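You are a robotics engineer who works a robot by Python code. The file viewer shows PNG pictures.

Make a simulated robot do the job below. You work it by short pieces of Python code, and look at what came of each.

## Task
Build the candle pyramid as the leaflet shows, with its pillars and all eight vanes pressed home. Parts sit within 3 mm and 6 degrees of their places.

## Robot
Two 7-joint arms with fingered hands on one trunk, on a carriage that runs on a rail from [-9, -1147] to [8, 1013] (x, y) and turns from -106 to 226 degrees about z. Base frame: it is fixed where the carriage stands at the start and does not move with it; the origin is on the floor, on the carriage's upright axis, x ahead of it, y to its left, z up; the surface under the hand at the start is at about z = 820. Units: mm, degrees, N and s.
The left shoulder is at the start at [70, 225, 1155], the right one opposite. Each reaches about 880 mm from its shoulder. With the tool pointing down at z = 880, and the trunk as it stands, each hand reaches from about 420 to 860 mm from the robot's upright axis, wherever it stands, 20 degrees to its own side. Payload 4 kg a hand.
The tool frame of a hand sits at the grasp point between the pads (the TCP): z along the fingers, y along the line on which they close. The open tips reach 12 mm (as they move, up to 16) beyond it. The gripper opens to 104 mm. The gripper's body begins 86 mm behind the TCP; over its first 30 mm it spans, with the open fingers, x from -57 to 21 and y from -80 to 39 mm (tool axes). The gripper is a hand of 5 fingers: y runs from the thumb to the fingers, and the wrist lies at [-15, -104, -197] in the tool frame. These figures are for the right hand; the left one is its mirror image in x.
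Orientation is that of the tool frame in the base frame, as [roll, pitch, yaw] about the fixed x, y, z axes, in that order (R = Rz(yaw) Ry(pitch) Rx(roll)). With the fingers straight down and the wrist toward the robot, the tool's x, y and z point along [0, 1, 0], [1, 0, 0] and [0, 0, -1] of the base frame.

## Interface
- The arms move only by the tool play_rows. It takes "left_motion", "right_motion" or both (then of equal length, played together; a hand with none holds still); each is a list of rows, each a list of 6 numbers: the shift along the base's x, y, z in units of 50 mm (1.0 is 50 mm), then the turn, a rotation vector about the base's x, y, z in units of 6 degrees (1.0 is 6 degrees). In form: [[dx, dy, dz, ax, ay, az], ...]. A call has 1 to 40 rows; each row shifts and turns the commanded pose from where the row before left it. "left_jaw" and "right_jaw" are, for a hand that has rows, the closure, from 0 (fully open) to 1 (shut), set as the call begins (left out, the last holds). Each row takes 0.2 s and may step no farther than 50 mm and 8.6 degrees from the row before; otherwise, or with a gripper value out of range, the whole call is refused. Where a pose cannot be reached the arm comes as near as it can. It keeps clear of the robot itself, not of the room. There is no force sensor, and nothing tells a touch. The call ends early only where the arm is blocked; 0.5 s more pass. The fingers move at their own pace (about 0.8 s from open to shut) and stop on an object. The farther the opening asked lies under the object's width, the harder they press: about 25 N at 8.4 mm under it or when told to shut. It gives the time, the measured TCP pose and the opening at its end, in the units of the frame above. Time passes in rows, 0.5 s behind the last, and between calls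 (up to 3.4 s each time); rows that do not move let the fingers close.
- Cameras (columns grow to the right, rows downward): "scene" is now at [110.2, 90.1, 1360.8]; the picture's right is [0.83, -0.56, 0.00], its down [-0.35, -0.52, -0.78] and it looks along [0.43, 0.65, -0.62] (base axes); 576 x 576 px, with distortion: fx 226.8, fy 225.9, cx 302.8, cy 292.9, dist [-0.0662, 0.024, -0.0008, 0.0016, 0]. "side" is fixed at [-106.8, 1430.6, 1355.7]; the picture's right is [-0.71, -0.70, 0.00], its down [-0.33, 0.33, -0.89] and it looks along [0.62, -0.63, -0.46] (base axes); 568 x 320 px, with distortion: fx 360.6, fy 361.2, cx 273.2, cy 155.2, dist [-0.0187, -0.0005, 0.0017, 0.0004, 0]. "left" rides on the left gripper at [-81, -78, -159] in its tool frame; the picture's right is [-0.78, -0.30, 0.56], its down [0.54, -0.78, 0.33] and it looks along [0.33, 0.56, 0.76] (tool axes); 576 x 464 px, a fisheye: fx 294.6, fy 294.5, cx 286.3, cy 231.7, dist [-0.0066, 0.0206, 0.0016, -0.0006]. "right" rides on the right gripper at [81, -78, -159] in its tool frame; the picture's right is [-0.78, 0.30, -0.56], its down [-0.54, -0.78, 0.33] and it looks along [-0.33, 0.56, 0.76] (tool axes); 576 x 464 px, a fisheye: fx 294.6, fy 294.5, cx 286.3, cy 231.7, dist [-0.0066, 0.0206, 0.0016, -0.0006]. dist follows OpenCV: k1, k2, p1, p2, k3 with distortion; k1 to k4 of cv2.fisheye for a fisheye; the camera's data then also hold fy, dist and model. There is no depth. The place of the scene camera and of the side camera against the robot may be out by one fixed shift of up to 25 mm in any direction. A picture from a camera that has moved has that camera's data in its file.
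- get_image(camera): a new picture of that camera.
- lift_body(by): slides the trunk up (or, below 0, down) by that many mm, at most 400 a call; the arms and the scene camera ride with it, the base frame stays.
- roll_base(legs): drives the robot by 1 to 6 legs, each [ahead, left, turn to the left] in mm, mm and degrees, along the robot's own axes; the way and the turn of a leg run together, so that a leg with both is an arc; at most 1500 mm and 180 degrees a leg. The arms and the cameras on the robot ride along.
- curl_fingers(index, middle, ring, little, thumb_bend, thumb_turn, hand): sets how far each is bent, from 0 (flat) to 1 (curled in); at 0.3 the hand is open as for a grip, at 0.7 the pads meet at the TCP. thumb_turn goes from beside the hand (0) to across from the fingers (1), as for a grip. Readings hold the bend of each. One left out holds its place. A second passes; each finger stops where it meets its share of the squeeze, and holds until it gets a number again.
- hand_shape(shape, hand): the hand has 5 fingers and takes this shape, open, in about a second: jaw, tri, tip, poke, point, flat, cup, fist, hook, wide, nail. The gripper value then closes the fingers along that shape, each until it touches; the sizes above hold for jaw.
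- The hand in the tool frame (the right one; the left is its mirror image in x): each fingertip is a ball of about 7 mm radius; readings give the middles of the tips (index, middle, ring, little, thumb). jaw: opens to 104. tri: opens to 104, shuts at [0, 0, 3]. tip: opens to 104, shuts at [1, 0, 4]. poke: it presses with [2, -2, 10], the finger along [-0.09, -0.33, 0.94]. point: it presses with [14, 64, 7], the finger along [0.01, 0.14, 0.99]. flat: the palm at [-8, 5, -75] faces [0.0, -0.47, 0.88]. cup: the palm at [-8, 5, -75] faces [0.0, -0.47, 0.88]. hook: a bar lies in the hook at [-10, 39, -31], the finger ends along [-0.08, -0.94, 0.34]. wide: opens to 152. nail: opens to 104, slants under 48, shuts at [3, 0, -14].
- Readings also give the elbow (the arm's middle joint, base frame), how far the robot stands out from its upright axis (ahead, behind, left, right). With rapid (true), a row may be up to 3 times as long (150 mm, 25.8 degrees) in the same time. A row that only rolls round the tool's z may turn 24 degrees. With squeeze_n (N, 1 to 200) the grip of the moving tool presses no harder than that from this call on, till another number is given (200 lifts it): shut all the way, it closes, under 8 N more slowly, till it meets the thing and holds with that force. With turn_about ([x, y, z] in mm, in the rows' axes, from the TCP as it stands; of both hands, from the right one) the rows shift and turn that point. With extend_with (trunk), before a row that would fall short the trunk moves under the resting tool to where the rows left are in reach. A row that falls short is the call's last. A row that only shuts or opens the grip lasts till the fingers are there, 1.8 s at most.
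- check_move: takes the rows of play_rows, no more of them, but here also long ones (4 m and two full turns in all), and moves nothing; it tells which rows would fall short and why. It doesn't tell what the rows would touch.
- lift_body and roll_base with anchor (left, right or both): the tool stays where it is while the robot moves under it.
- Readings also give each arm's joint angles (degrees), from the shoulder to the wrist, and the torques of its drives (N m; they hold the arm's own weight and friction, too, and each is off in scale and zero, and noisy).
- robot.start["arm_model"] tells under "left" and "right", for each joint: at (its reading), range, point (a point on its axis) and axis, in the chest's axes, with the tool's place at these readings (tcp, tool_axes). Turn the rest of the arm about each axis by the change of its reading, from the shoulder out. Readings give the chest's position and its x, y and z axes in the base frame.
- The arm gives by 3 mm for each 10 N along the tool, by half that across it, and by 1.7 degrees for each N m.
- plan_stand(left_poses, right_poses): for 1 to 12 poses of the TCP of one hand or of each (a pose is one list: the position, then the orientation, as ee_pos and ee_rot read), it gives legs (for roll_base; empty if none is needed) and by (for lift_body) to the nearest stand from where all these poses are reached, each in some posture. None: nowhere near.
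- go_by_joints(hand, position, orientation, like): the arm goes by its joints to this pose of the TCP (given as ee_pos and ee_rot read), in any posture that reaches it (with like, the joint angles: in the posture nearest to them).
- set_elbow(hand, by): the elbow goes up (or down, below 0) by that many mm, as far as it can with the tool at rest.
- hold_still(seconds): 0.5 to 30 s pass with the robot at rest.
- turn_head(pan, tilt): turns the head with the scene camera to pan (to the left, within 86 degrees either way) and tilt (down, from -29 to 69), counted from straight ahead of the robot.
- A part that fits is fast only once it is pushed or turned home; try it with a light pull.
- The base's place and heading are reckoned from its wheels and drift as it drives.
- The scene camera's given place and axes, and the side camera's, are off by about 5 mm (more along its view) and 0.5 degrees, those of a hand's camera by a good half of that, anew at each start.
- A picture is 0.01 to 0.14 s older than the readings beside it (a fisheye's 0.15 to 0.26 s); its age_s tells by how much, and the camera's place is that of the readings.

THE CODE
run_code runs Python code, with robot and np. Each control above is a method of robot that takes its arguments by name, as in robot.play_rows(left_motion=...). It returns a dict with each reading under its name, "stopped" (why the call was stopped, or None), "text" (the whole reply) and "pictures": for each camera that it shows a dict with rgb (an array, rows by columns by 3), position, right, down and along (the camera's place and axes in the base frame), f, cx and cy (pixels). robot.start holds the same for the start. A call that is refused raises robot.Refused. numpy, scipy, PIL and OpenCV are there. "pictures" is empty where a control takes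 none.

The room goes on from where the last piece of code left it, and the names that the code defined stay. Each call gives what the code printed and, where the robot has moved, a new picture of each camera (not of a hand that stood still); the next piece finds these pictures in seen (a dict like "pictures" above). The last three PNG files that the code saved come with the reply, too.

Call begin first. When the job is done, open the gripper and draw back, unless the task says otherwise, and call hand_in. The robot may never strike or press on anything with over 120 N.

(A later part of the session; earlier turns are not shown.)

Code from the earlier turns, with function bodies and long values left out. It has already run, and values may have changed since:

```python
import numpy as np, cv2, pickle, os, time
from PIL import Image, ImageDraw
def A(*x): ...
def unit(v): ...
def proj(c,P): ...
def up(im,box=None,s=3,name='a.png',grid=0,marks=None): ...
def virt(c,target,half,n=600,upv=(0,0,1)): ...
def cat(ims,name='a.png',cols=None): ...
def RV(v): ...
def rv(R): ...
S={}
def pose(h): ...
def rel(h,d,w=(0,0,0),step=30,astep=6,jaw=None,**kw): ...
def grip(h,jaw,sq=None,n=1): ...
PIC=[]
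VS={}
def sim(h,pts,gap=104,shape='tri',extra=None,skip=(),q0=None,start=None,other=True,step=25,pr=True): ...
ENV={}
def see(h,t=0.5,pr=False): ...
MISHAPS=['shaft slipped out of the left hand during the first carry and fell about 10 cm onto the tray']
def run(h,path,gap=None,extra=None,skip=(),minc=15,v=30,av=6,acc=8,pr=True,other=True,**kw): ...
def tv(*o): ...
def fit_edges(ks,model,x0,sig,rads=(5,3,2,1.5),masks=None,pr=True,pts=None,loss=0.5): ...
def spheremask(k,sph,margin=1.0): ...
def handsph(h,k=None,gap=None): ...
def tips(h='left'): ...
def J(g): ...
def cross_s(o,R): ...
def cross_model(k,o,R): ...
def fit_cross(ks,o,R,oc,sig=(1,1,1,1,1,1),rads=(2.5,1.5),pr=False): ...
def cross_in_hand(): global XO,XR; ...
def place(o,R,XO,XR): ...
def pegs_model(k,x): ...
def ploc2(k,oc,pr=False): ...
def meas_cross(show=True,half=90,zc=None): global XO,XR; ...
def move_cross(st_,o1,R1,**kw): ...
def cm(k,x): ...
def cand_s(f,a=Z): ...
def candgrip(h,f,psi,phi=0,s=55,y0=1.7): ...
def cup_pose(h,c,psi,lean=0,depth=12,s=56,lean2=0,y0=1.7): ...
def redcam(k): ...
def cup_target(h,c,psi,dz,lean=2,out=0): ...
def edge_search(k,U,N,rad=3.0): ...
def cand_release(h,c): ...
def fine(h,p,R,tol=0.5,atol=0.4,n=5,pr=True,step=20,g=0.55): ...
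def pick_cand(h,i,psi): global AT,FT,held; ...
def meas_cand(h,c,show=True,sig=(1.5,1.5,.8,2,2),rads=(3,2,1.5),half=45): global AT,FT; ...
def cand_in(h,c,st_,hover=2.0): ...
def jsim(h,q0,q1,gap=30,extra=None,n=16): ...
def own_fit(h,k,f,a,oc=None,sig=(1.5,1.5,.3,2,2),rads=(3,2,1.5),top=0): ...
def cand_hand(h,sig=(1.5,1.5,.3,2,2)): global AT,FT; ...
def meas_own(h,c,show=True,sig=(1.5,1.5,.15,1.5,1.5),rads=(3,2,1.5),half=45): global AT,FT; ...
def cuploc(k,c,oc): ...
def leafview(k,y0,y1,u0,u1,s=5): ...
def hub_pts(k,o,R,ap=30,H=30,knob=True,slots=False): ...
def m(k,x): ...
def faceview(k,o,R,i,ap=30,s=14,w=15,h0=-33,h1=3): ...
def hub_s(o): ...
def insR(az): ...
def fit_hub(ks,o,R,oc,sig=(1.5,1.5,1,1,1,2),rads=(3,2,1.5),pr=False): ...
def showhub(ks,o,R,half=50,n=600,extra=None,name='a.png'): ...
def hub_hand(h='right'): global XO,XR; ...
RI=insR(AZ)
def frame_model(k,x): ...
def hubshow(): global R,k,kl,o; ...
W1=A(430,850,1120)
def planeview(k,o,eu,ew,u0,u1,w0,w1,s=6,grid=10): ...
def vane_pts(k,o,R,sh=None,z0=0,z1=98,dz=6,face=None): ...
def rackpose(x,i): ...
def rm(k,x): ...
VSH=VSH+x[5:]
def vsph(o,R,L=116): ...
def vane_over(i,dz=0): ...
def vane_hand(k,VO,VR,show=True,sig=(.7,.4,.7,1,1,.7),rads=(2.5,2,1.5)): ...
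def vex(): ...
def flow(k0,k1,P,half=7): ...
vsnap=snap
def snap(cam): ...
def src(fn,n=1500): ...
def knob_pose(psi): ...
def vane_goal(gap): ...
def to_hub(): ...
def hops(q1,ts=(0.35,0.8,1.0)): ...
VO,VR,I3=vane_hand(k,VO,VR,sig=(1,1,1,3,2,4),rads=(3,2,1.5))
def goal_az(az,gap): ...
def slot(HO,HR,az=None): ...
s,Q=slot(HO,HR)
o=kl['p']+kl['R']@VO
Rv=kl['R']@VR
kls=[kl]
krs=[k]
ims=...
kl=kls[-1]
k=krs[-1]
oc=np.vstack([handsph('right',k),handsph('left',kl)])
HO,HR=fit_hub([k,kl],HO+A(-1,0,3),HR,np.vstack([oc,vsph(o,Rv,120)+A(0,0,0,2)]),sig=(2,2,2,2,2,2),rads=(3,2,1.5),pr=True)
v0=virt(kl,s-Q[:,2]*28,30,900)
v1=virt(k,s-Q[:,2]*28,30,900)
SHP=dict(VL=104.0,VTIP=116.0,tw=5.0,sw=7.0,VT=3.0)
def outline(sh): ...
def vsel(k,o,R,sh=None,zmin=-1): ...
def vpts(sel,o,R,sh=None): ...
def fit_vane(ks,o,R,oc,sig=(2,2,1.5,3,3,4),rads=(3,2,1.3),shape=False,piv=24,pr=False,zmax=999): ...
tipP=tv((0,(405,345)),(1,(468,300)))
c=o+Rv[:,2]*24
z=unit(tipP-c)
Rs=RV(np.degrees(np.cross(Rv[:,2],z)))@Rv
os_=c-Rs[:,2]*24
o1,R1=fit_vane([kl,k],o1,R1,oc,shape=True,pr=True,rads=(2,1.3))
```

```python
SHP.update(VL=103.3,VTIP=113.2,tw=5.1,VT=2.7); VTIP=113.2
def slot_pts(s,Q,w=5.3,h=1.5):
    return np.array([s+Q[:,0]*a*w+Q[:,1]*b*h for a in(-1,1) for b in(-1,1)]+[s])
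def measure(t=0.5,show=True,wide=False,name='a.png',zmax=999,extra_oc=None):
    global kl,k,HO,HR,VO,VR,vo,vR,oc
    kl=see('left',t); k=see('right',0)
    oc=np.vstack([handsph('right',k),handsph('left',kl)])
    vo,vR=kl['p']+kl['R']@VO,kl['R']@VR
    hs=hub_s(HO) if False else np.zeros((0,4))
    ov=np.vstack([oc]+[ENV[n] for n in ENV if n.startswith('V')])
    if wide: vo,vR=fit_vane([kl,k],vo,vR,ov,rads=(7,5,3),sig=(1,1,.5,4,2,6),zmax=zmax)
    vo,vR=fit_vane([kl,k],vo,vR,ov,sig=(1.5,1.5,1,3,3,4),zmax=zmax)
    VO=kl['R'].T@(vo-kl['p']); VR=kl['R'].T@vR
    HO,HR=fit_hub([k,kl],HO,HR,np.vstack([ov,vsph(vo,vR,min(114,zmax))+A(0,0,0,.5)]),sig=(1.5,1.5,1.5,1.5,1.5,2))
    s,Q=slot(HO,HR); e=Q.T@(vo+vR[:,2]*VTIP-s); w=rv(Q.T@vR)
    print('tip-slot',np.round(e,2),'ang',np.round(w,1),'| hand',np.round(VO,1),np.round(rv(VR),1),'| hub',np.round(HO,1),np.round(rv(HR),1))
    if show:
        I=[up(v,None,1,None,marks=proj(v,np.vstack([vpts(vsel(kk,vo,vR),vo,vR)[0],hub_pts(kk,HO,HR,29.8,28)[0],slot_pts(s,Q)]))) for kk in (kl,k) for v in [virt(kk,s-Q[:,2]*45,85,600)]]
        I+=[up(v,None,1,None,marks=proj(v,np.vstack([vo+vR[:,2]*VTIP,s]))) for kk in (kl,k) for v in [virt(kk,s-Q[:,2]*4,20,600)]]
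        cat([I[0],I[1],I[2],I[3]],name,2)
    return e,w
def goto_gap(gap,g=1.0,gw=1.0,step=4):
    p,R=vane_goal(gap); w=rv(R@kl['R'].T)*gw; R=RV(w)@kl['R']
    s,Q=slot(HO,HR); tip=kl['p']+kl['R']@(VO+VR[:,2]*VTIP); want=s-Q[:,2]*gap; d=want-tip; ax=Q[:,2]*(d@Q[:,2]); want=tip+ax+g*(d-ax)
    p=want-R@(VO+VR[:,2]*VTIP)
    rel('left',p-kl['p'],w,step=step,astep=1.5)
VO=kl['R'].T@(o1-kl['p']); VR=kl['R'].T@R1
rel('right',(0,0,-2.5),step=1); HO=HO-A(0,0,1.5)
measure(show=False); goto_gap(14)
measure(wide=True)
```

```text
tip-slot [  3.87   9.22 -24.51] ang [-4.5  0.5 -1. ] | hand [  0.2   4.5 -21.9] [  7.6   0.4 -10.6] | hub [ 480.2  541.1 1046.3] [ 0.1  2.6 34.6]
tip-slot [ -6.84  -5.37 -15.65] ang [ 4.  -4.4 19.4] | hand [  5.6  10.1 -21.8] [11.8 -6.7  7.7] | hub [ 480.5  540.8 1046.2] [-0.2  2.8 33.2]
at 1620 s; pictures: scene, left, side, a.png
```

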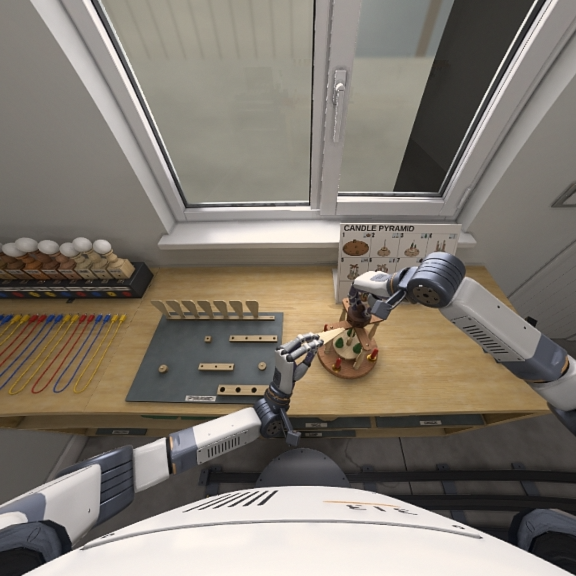

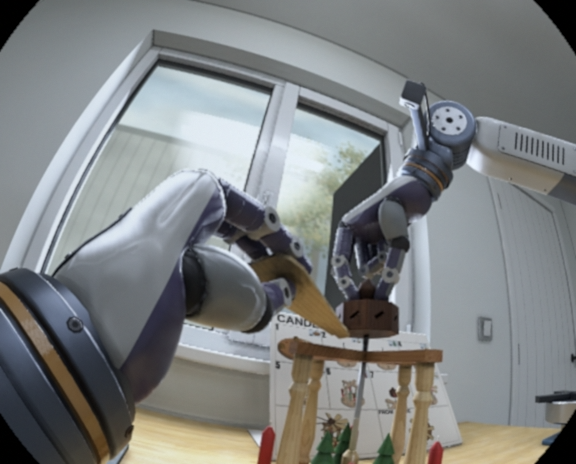

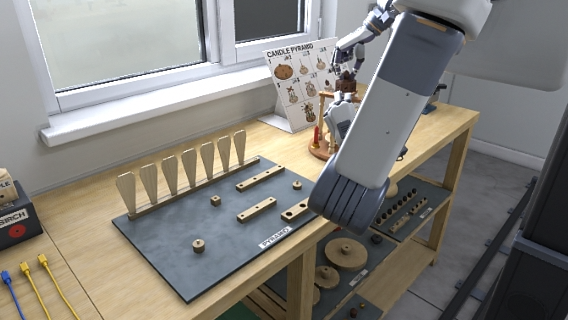

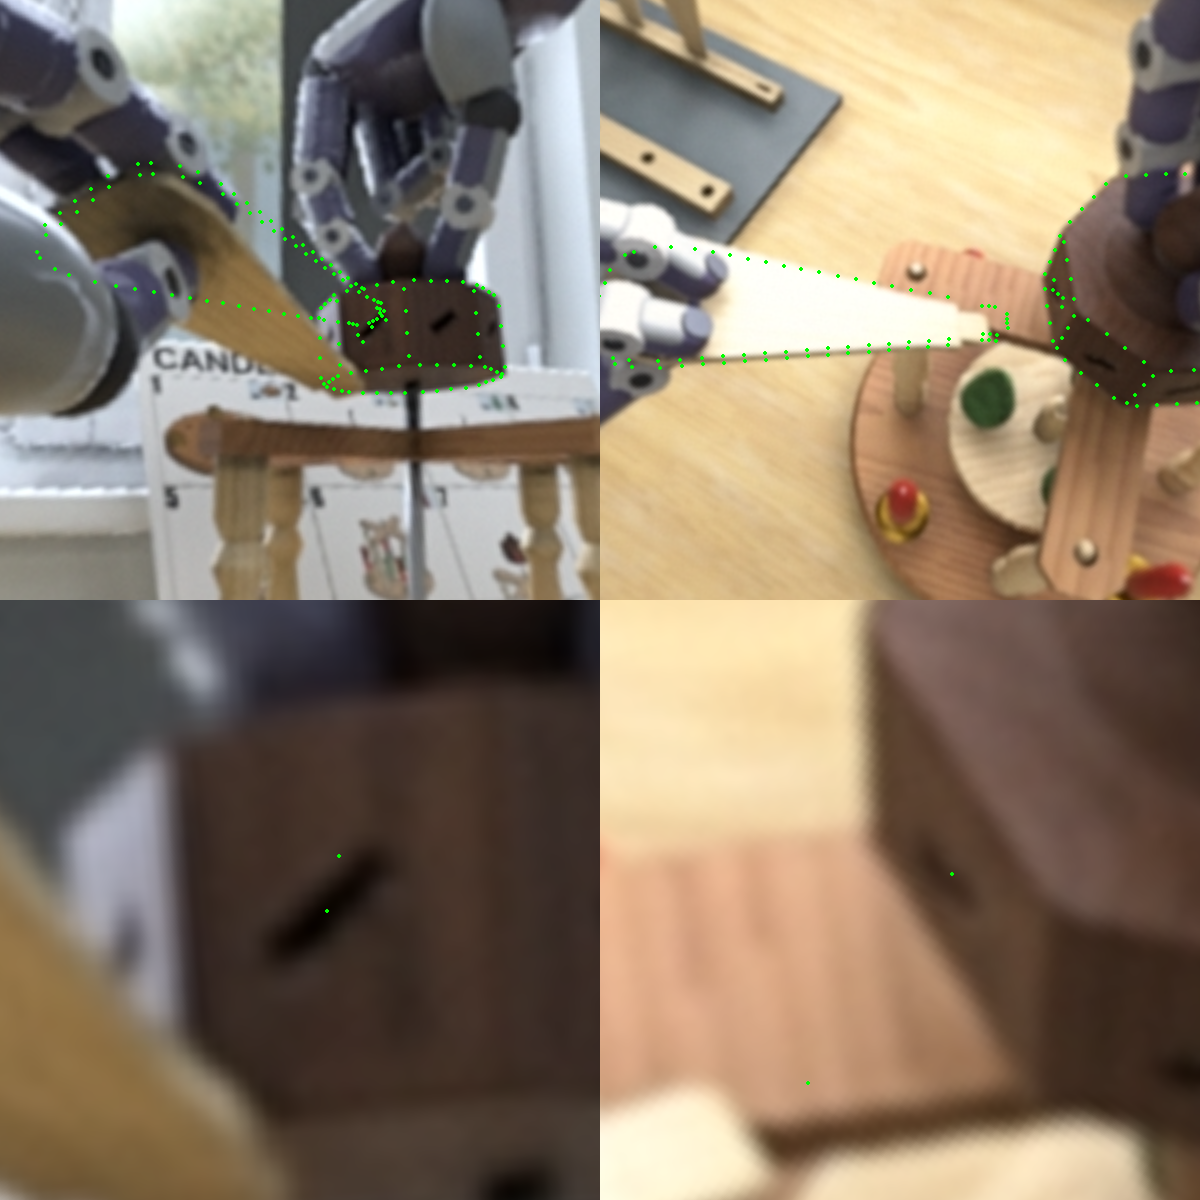

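```python
print(S['left_bend'],S['left_fingertips'],S['left_finger_gap'])
print(S['right_bend'],S['right_fingertips'],S['right_finger_gap'])
VS.clear(); VS[0]=virt(kl,slot(HO,HR)[0]-slot(HO,HR)[1][:,2]*45,85,600); VS[1]=virt(k,slot(HO,HR)[0]-slot(HO,HR)[1][:,2]*45,85,600)
tipP=tv((0,(352,388)),(1,(389,326)))
c=kl['p']+kl['R']@A(0,1.5,2); z=unit(tipP-c); Rs=RV(np.degrees(np.cross(vR[:,2],z)))@vR; os_=tipP-Rs[:,2]*VTIP
o1,R1=fit_vane([kl,k],os_,Rs,oc,pr=True,sig=(3,3,2,3,3,8),rads=(5,3,2,1.3))
VO=kl['R'].T@(o1-kl['p']); VR=kl['R'].T@R1; print(VO,rv(VR),o1+R1[:,2]*VTIP)
cat([up(v,None,1,None,marks=proj(v,vpts(vsel(kk,o1,R1),o1,R1)[0])) for kk in (kl,k) for v in [virt(kk,o1+R1[:,2]*50,75,900)]],'a.png')
for c in PIC[-45:]:
    if c['cam']=='left': print(c['id'],c['S'].get('time',c['S'].get('t')),c['S']['left_bend'][:2],c['S']['left_bend'][4],c['S']['left_finger_gap'],A(c['S']['left_fingertips'])[[0,1,4]].ravel())
```

```text
[0.71, 0.67, 1.0, 1.0, 0.71, 1.0] [[-9.4, 4.6, 2.2], [9.2, 9.3, 5.0], [25.3, -5.0, -64.5], [37.2, -5.3, -69.6], [6.4, -0.9, 1.1]] 0.3
[0.65, 0.65, 1.0, 1.0, 0.65, 1.0] [[8.3, 14.0, 3.8], [-11.1, 13.5, 3.3], [-25.0, -4.1, -65.7], [-36.9, -4.9, -70.4], [-0.5, -13.4, 2.8]] 15.1
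tri [ 453.22  579.17 1010.82] res [-1.32 -0.32  0.73  1.18]
fit [ 3.28  1.12 -0.89  1.22 -1.51 -0.56] sd [0.17 0.22 0.23 0.21 0.2  0.6 ] n 77 med 0.49
[  1.    12.01 -20.48] [22.12  3.83  8.56] [ 453.08  580.51 1010.09]
908 1537.4 [0.63, 0.63] 0.62 20.7 [ -8.8  16.9   3.2   9.5  16.1   2.9   0.6 -17.5   3.1]
909 1538.2 [0.63, 0.63] 0.62 20.7 [ -8.8  16.9   3.2   9.5  16.1   2.9   0.6 -17.5   3.1]
910 1539.3 [0.63, 0.63] 0.62 20.7 [ -8.8  16.9   3.2   9.5  16.1   2.9   0.6 -17.5   3.1]
911 1540.1 [0.63, 0.63] 0.62 20.7 [ -8.8  16.9   3.2   9.5  16.1   2.9   0.6 -17.5   3.1]
912 1541.0 [0.63, 0.63] 0.62 20.7 [ -8.8  16.9   3.2   9.5  16.1   2.9   0.6 -17.5   3.1]
913 1542.0 [0.63, 0.63] 0.62 20.7 [ -8.8  16.9   3.2   9.5  16.1   2.9   0.6 -17.5   3.1]
914 1545.0 [0.7, 0.7] 0.69 6.2 [-6.8  8.2  2.8 10.9  7.1  2.7 -0.2 -4.7  1.2]
915 1546.6 [0.7, 0.7] 0.69 4.9 [-6.8  8.2  2.8  6.9  7.2  3.   0.4 -5.1  1.4]
916 1549.5 [0.7, 0.7] 0.69 3.9 [-6.8  7.9  2.9  6.9  7.2  3.   1.4 -5.   0.7]
917 1552.4 [0.7, 0.7] 0.69 4.4 [-7.5  8.7  3.4  8.8  6.4  2.7  0.  -5.5  0.8]
918 1559.8 [0.7, 0.7] 0.7 3.2 [-8.5  8.2  2.2  7.9  7.5  3.2 -2.1 -4.7  0.4]
919 1562.8 [0.7, 0.7] 0.7 3.3 [-8.5  8.2  2.2  7.9  7.5  3.2 -0.5 -4.1  0.8]
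920 1565.8 [0.7, 0.7] 0.7 4.1 [-8.5  8.2  2.2 10.6  7.1  2.9 -0.5 -4.1  0.8]
921 1568.8 [0.7, 0.7] 0.69 5.3 [-8.5  8.2  2.2 13.1  7.7  3.6  1.3 -5.   0.8]
922 1571.8 [0.71, 0.7] 0.69 3.8 [-10.8   5.1   2.9   9.7   7.1   3.1   1.3  -5.    0.8]
923 1573.7 [0.71, 0.71] 0.69 4.6 [-7.8  7.   2.   9.8  6.6  2.3  0.3 -4.7  1. ]
924 1575.2 [0.71, 0.71] 0.69 4.6 [-7.8  7.   2.   9.8  6.6  2.3  0.3 -4.7  1. ]
925 1576.7 [0.71, 0.71] 0.69 4.6 [-7.8  7.   2.   9.8  6.6  2.3  0.3 -4.7  1. ]
926 1578.2 [0.71, 0.71] 0.69 4.6 [-7.8  7.   2.   9.8  6.6  2.3  0.3 -4.7  1. ]
937 1594.0 [0.71, 0.7] 0.69 5.1 [-6.3  7.   3.5 10.4  6.6  2.5  2.6 -4.8  0.7]
938 1602.5 [0.7, 0.71] 0.69 4.3 [-6.6  7.7  3.5  6.3  5.9  1.5 -2.4 -5.8  1.4]
941 1612.4 [0.7, 0.71] 0.69 4.3 [-6.6  9.   3.1  7.6  5.6  2.1 -2.7 -4.9  1.6]
943 1613.9 [0.7, 0.71] 0.69 4.3 [-6.6  9.   3.1  7.6  5.6  2.1 -2.7 -4.9  1.6]
945 1615.4 [0.7, 0.71] 0.69 4.3 [-6.6  9.   3.1  7.6  5.6  2.1 -1.9 -6.3  1.2]
947 1616.9 [0.7, 0.71] 0.69 4.3 [-6.6  9.   3.1  7.6  5.6  2.1 -1.9 -6.3  1.2]
949 1618.5 [0.71, 0.67] 0.7 1.8 [-8.5  4.1  1.7  4.9 10.7  5.5  6.6 -1.8 -0.8]
951 1620.2 [0.71, 0.67] 0.71 0.3 [-9.4  4.6  2.2  9.2  9.3  5.   6.4 -0.9  1.1]
at 1620 s; pictures: a.png
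```

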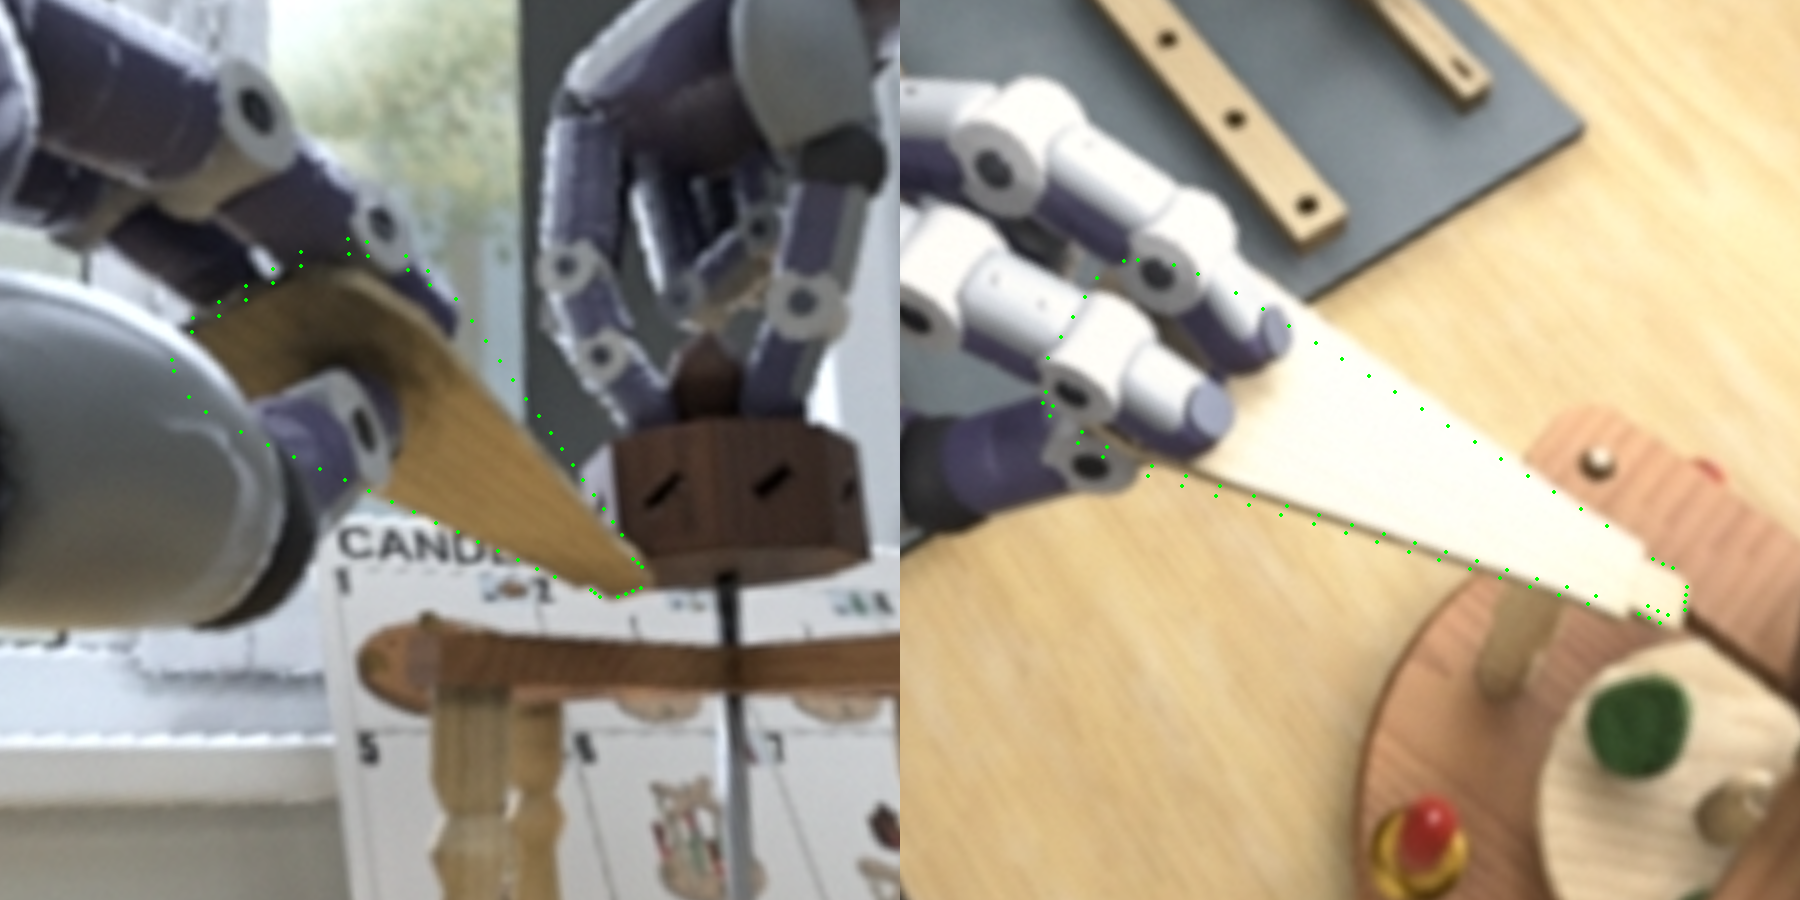

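```python
s,Q=slot(HO,HR)
p,R=pose('left')
sim('left',[(p-Q[:,2]*80+A(0,0,10),R)],gap=4,extra=vex())
rel('left',-Q[:,2]*80+A(0,0,10),step=14)
print(S['left_finger_gap'],tips('left'))
grip('left',J(5.5),200); print(S['left_finger_gap'],S['left_bend'],tips('left'))
ims=[]
for i in range(4):
    kl=see('left',0.8); ims.append(vsnap(kl)); print(S['left_finger_gap'],S['left_bend'],tips('left'))
cat(ims,'a.png',4)
```

```text
[ 358.  718. 1043.] q [  4.  34. -71.  96.  44.  72.   1.] mg 43  elb [ 101. 1100. 1075.] | held-cross 15; held-P3 23; held-hub 32
0.0 [ -5.6   0.3   1.8   9.8  -8.3  -3.8 -19.1  14.3  -7.2]
4.9 [0.67, 0.68, 0.95, 0.97, 0.68, 1.0] [ -8.7   9.3   3.7   9.3   9.7   3.5  -1.2 -11.    3.2]
4.5 [0.68, 0.68, 0.95, 0.96, 0.68, 1.0] [ -9.3   9.1   4.3   9.3   9.7   3.5   0.9 -10.7   3. ]
4.5 [0.68, 0.68, 0.95, 0.96, 0.68, 1.0] [ -9.3   9.1   4.3   9.3   9.7   3.5   0.9 -10.7   3. ]
4.5 [0.68, 0.68, 0.95, 0.96, 0.68, 1.0] [ -9.3   9.1   4.3   9.3   9.7   3.5   0.9 -10.7   3. ]
4.5 [0.68, 0.68, 0.95, 0.96, 0.68, 1.0] [ -9.3   9.1   4.3   9.3   9.7   3.5   0.9 -10.7   3. ]
at 1626 s; pictures: scene, left, side, a.png
```

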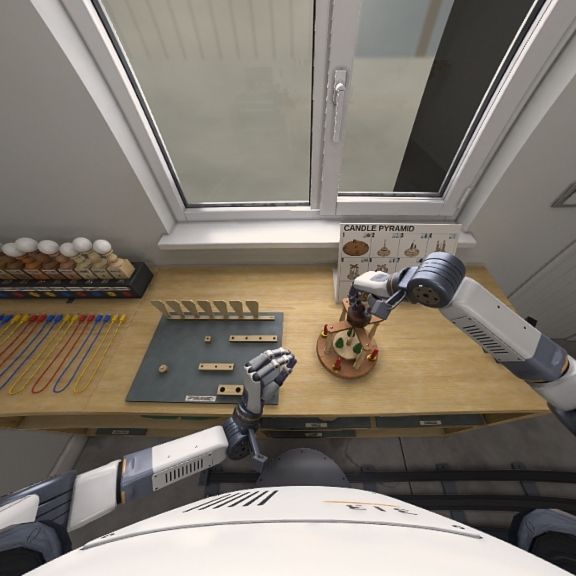

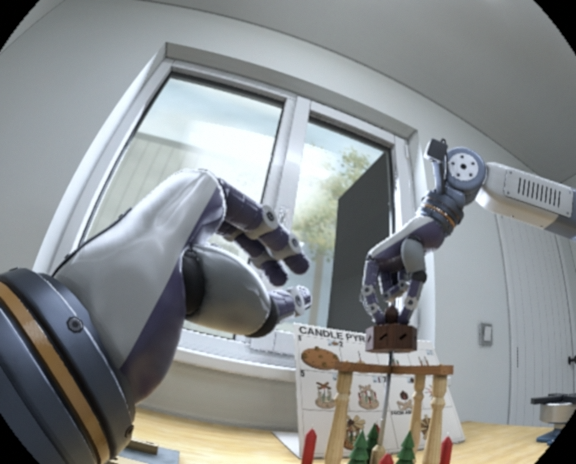

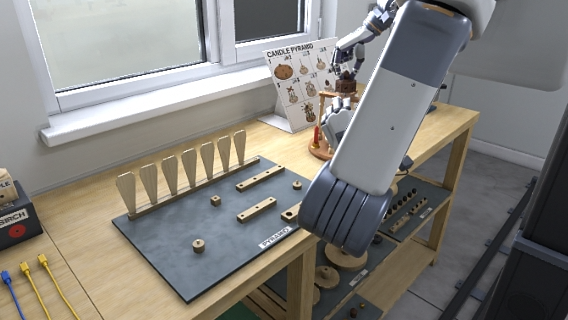

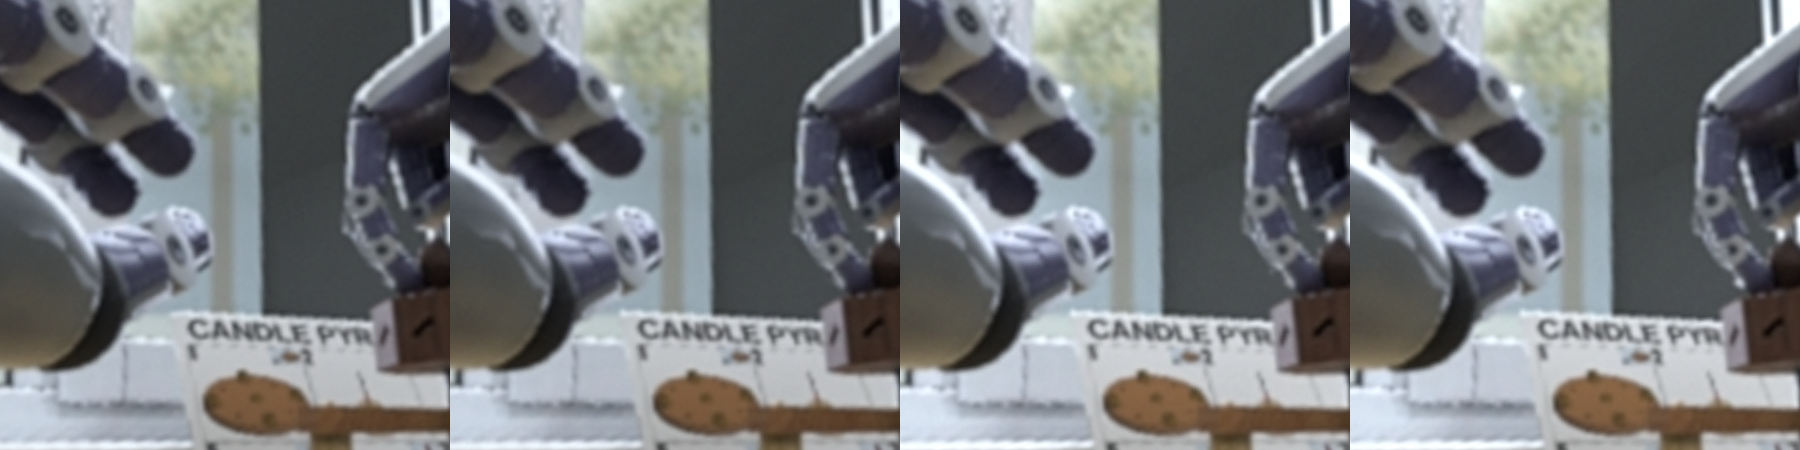

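```python
MISHAPS.append('first vane: fully shut pinch chattered, thumb slipped past the fingers during a retreat, vane was lost from the hand')
def big(c,s=2,box=None):
    I=Image.fromarray(np.asarray(c['rgb']).astype(np.uint8))
    if box: I=I.crop(box)
    return I.resize((int(I.width*s),int(I.height*s)),Image.BICUBIC)
k=see('right',0); cs=snap('scene'); cd=snap('side')
big(k,2.5).save('a.png'); big(cs,3.2,(0,230,576,576)).save('b.png'); big(cd,3).save('c.png')
```

```text
at 1626 s; pictures: a.png, b.png, c.png
```

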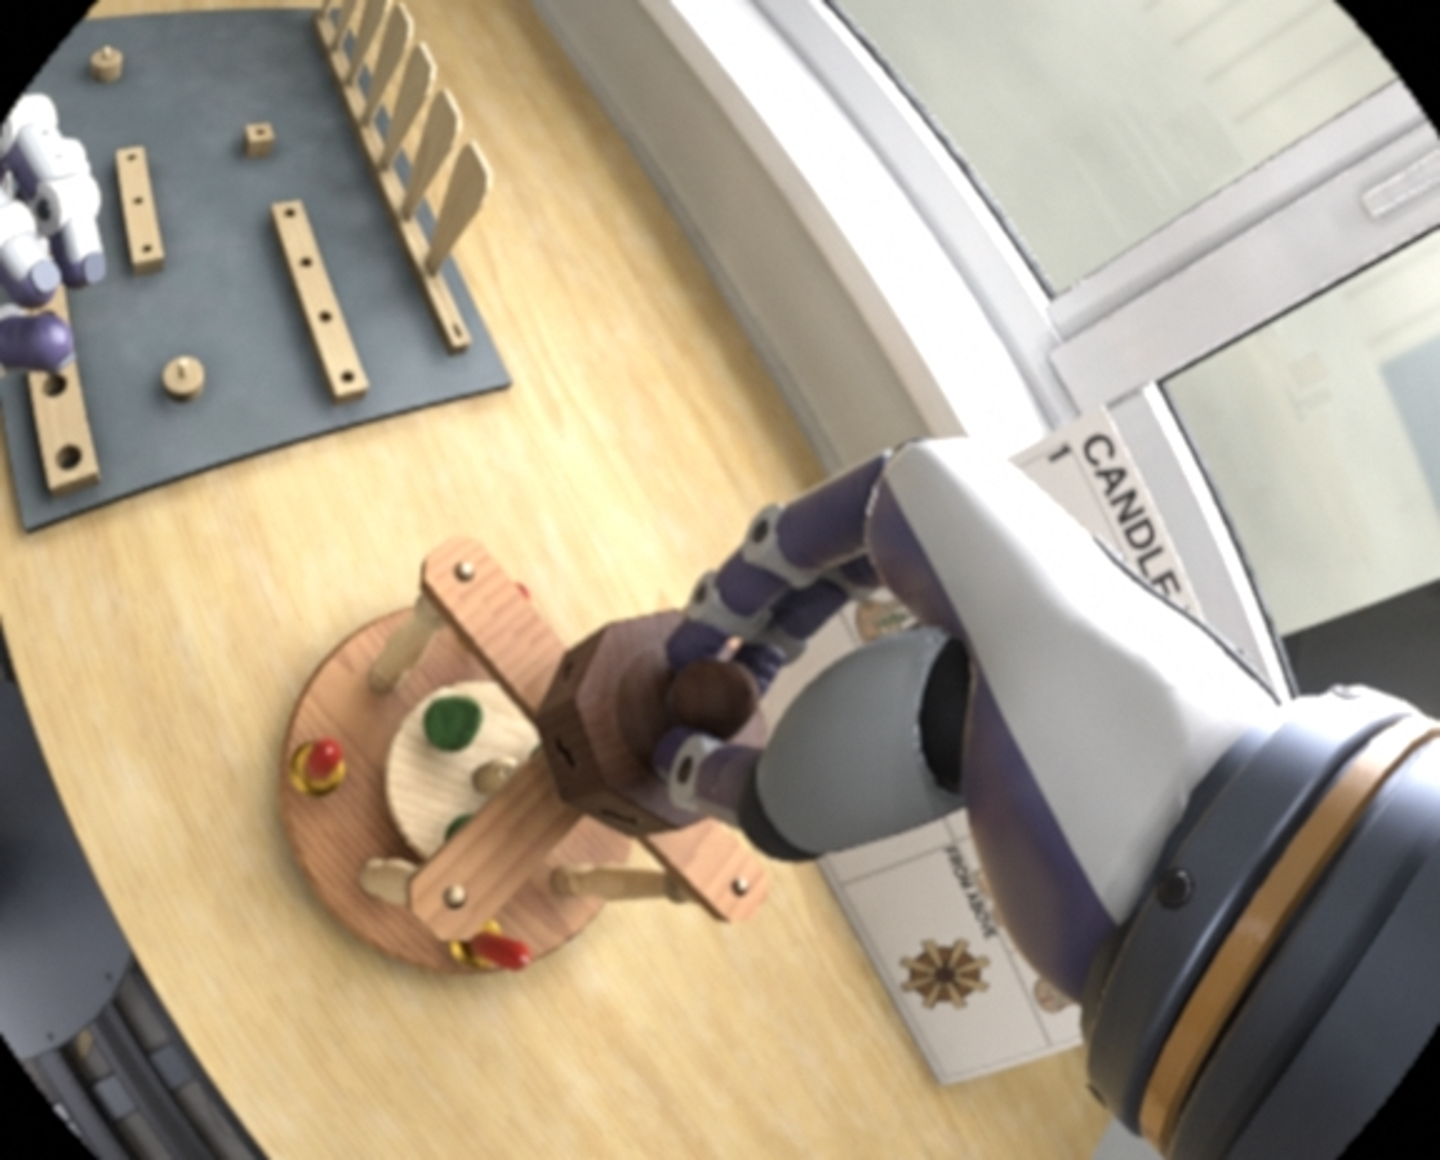

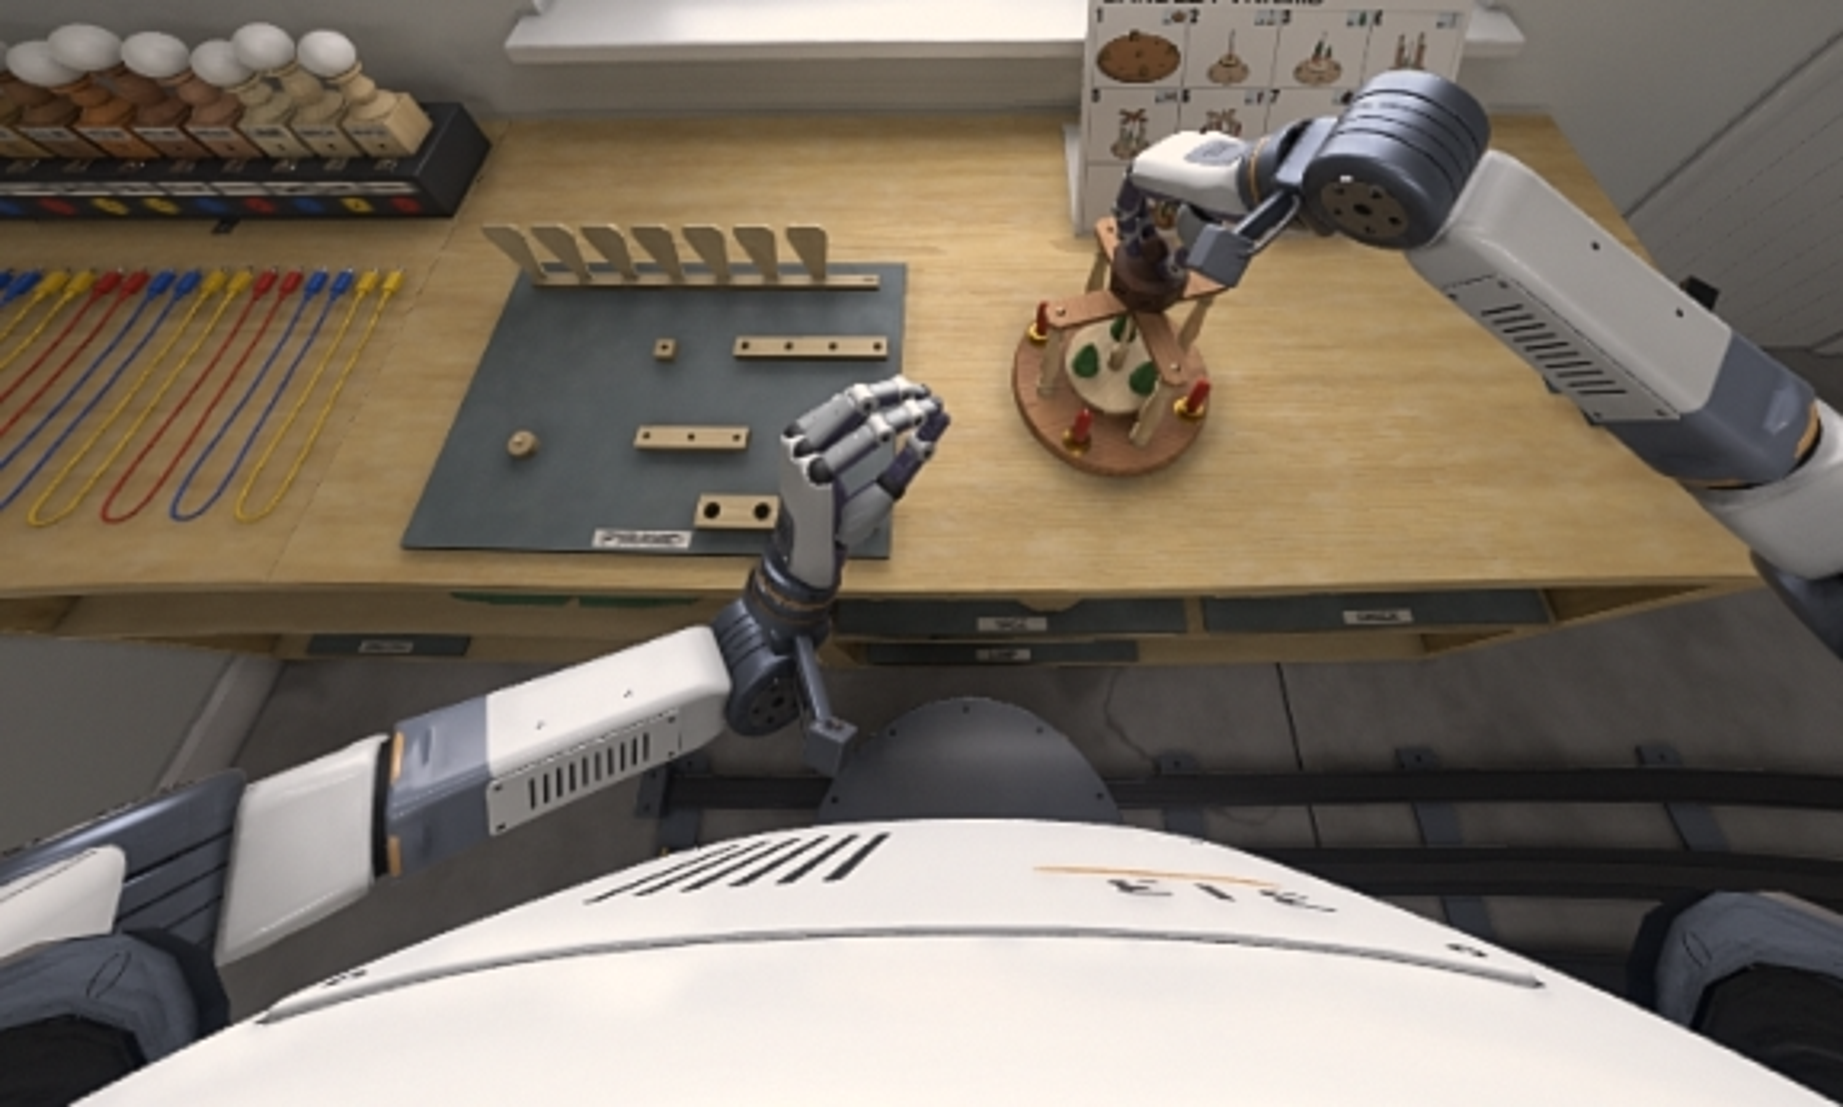

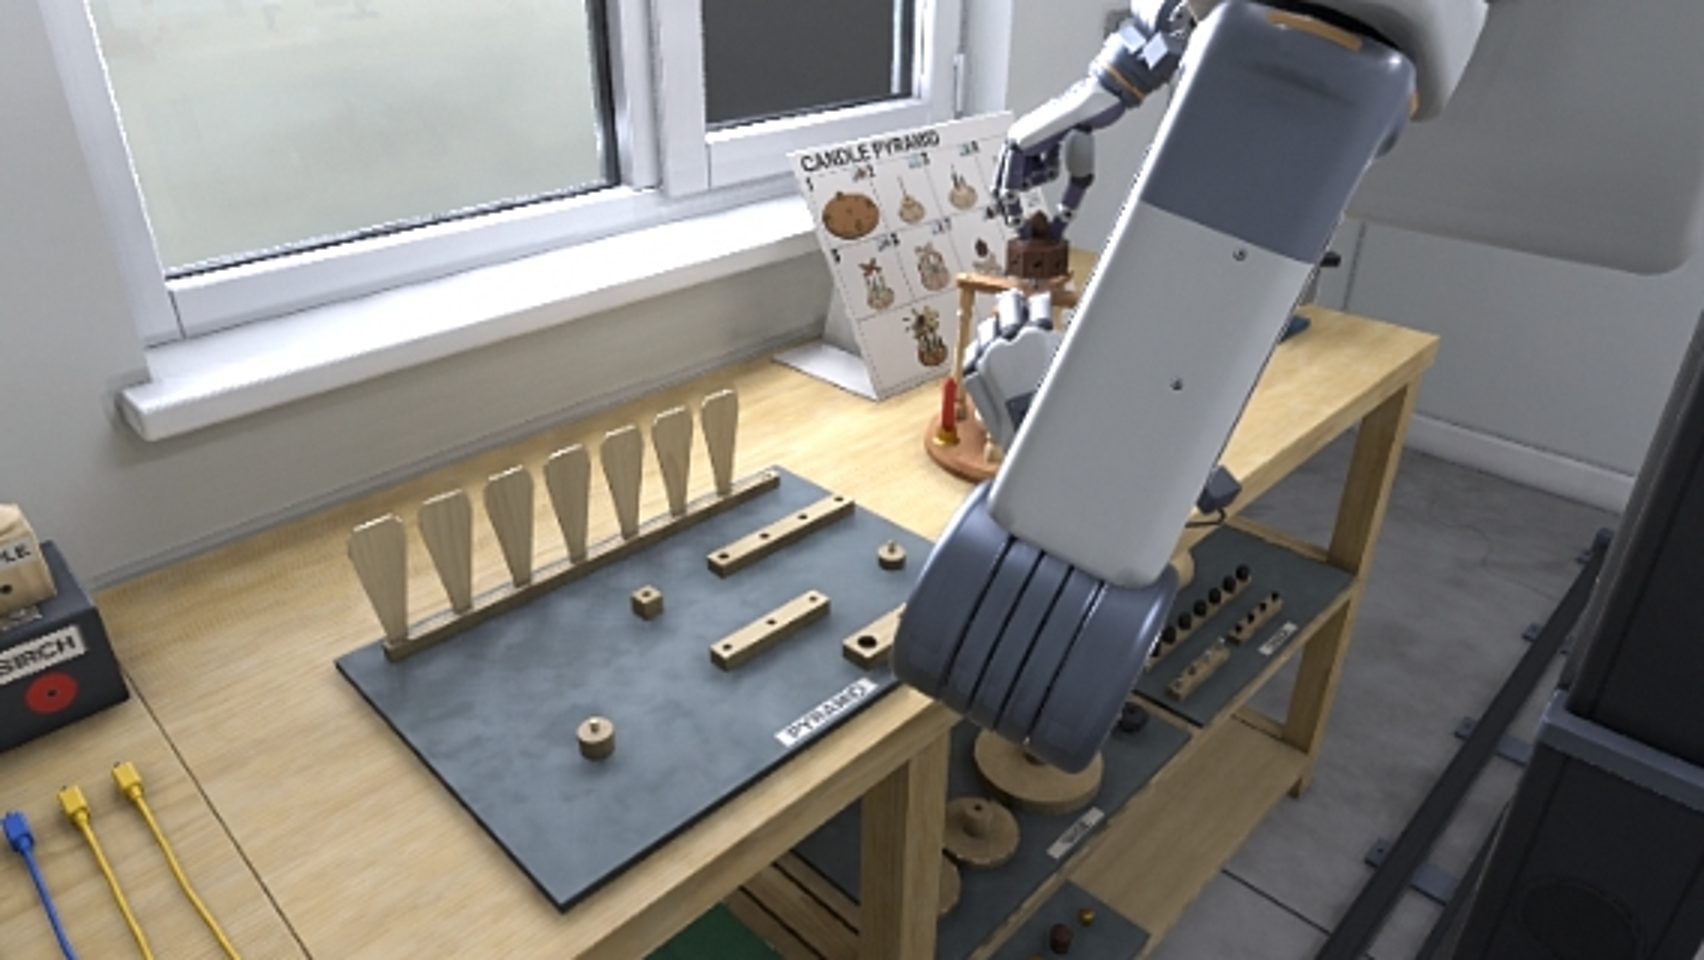

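```python
print([(c['id'],c['cam'],c['S'].get('time')) for c in PIC if c['cam'] in('scene','side')][-8:])
print([(c['id'],c['S']['left_bend']) for c in PIC[905:915] if c['cam']=='left'][:3])
print(seen.keys())
def dif(a,b,s=2):
    a=np.asarray(a['rgb']).astype(np.float32); b=np.asarray(b['rgb']).astype(np.float32); b=b*(np.median(a,axis=(0,1))/np.median(b,axis=(0,1)))
    d=np.abs(cv2.GaussianBlur(a-b,(0,0),0.8)).max(2); I=Image.fromarray(np.clip(d*5,0,255).astype(np.uint8)).convert('RGB'); return I.resize((int(I.width*s),int(I.height*s)))
cat([dif(krs[-1],k,2)],'a.png')
olds=[c for c in PIC if c['cam']=='scene']; cat([dif(olds[-2],cs,2.5)],'b.png')
```

```text
[(19, 'side', 77.5), (20, 'scene', 77.5), (120, 'side', 276.4), (122, 'side', 288.1), (123, 'scene', 288.1), (939, 'scene', 1602.5), (958, 'scene', 1626.4), (959, 'side', 1626.4)]
[(905, [0.63, 0.63, 0.95, 0.96, 0.62, 1.0]), (906, [0.63, 0.63, 0.95, 0.96, 0.62, 1.0]), (907, [0.63, 0.63, 0.95, 0.96, 0.62, 1.0])]
dict_keys(['scene', 'right', 'left', 'side'])
at 1626 s; pictures: a.png, b.png
```

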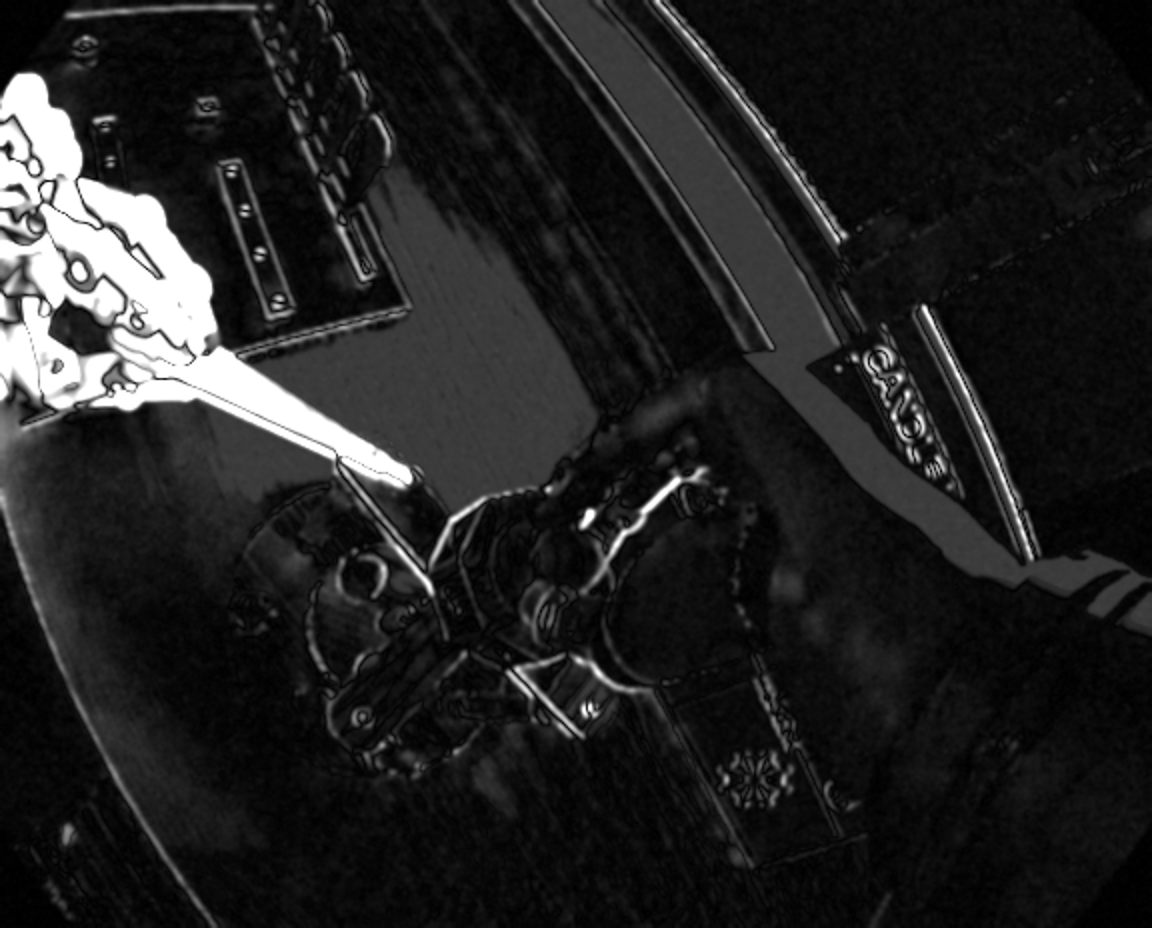

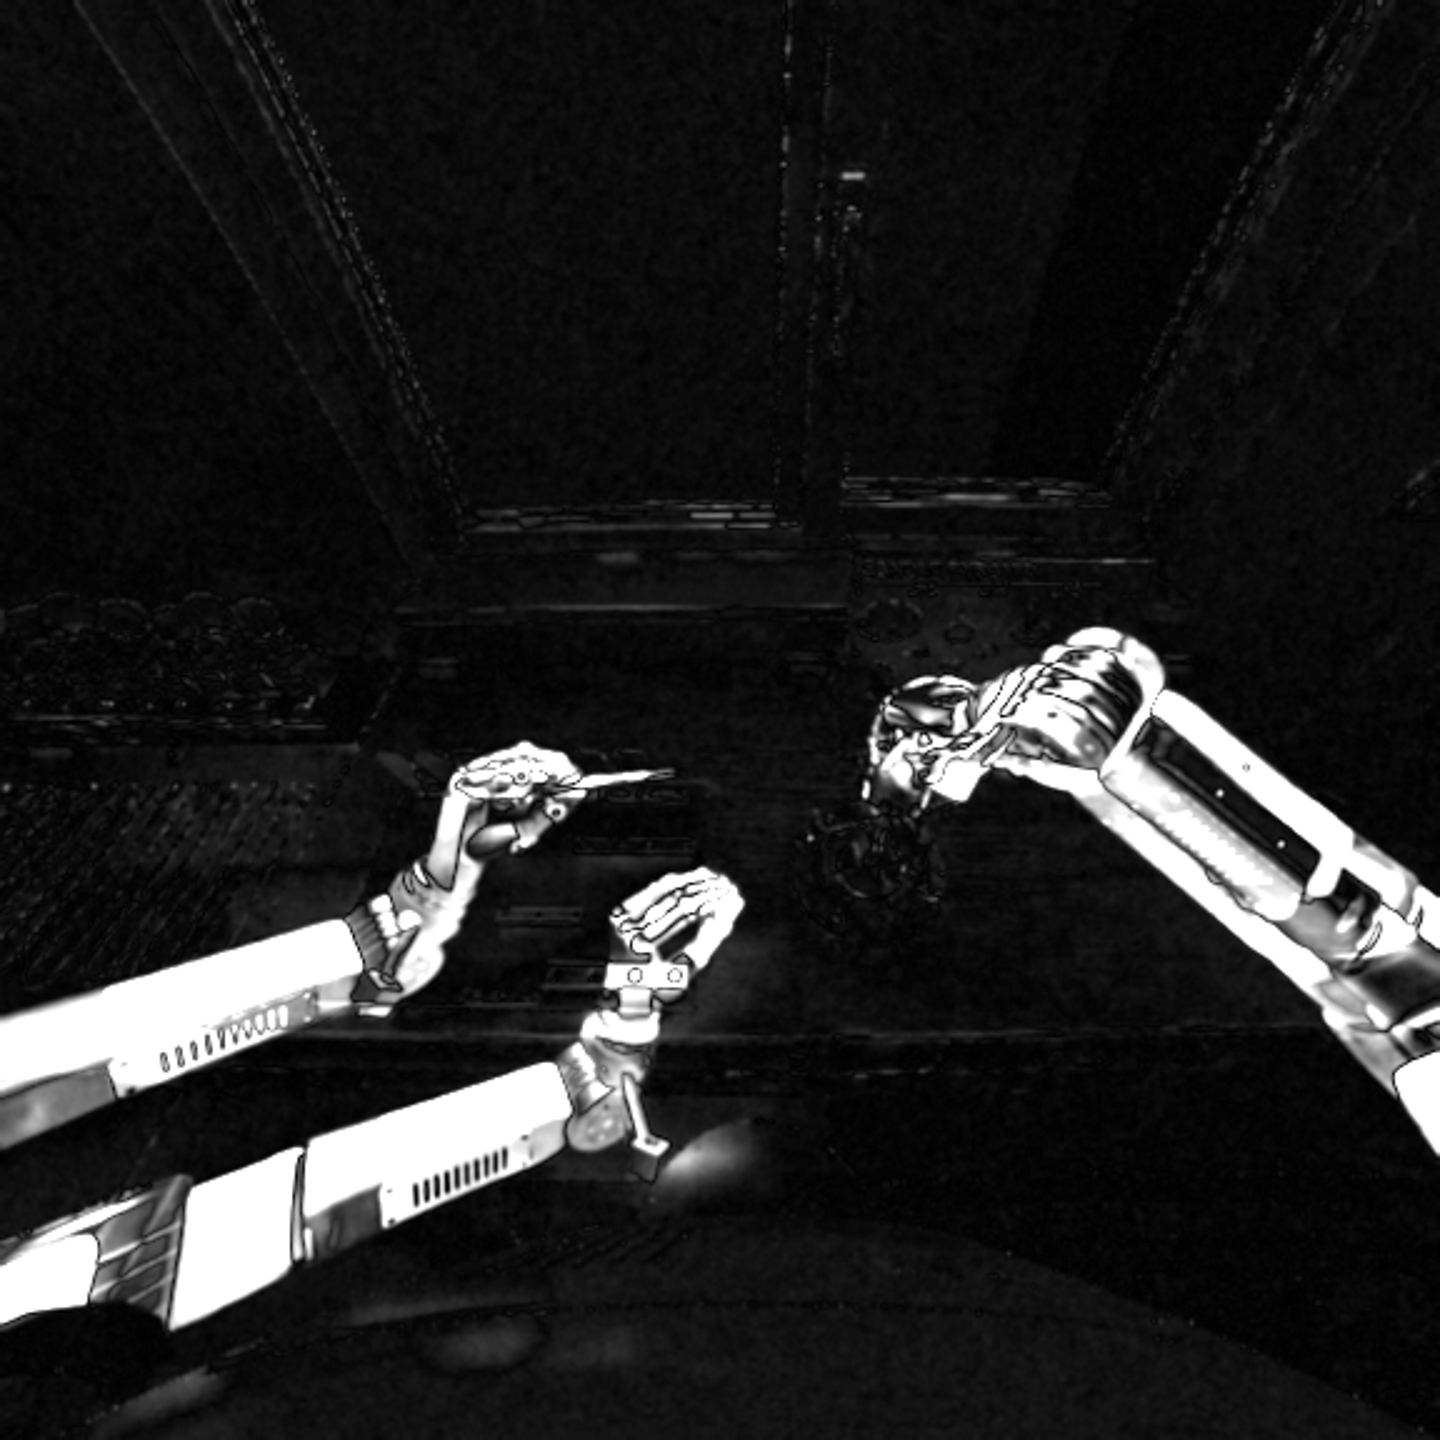

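```python
grip('right',J(36),200); rel('right',(0,0,45),step=8)
run('left',[(A(380,800,1110),pose('left')[1]),(W1,RI)],minc=10)
cs2=snap('scene'); cd2=snap('side'); kl=see('left',0.3); k=see('right',0)
big(cs2,3.2,(0,230,576,576)).save('b.png'); big(cd2,3).save('c.png')
```

```text
[ 380.  800. 1110.] q [  4.  50. -65. 110.  50.  68.   5.] mg 34  elb [  98. 1173. 1135.] | wrist-table 77; fore-table 84; wrist-tray 91
[ 430.  850. 1120.] q [ 18.  62. -68. 106.  48.  60.  38.] mg 34  elb [ 135. 1216. 1201.] | wrist-holder 123; wrist-tray 129; fore-holder 129
Traceback (most recent call last):
  File "code260", line 3, in <module>
    cs2=snap('scene'); cd2=snap('side'); kl=see('left',0.3); k=see('right',0)
                                            ~~~^^^^^^^^^^^^
  File "code40", line 4, in see
    if t: hold(t)
          ~~~~^^^
Refused: 0.3 is not a number from 0.5 to 30
at 1632 s; pictures: scene, right, left, side
```

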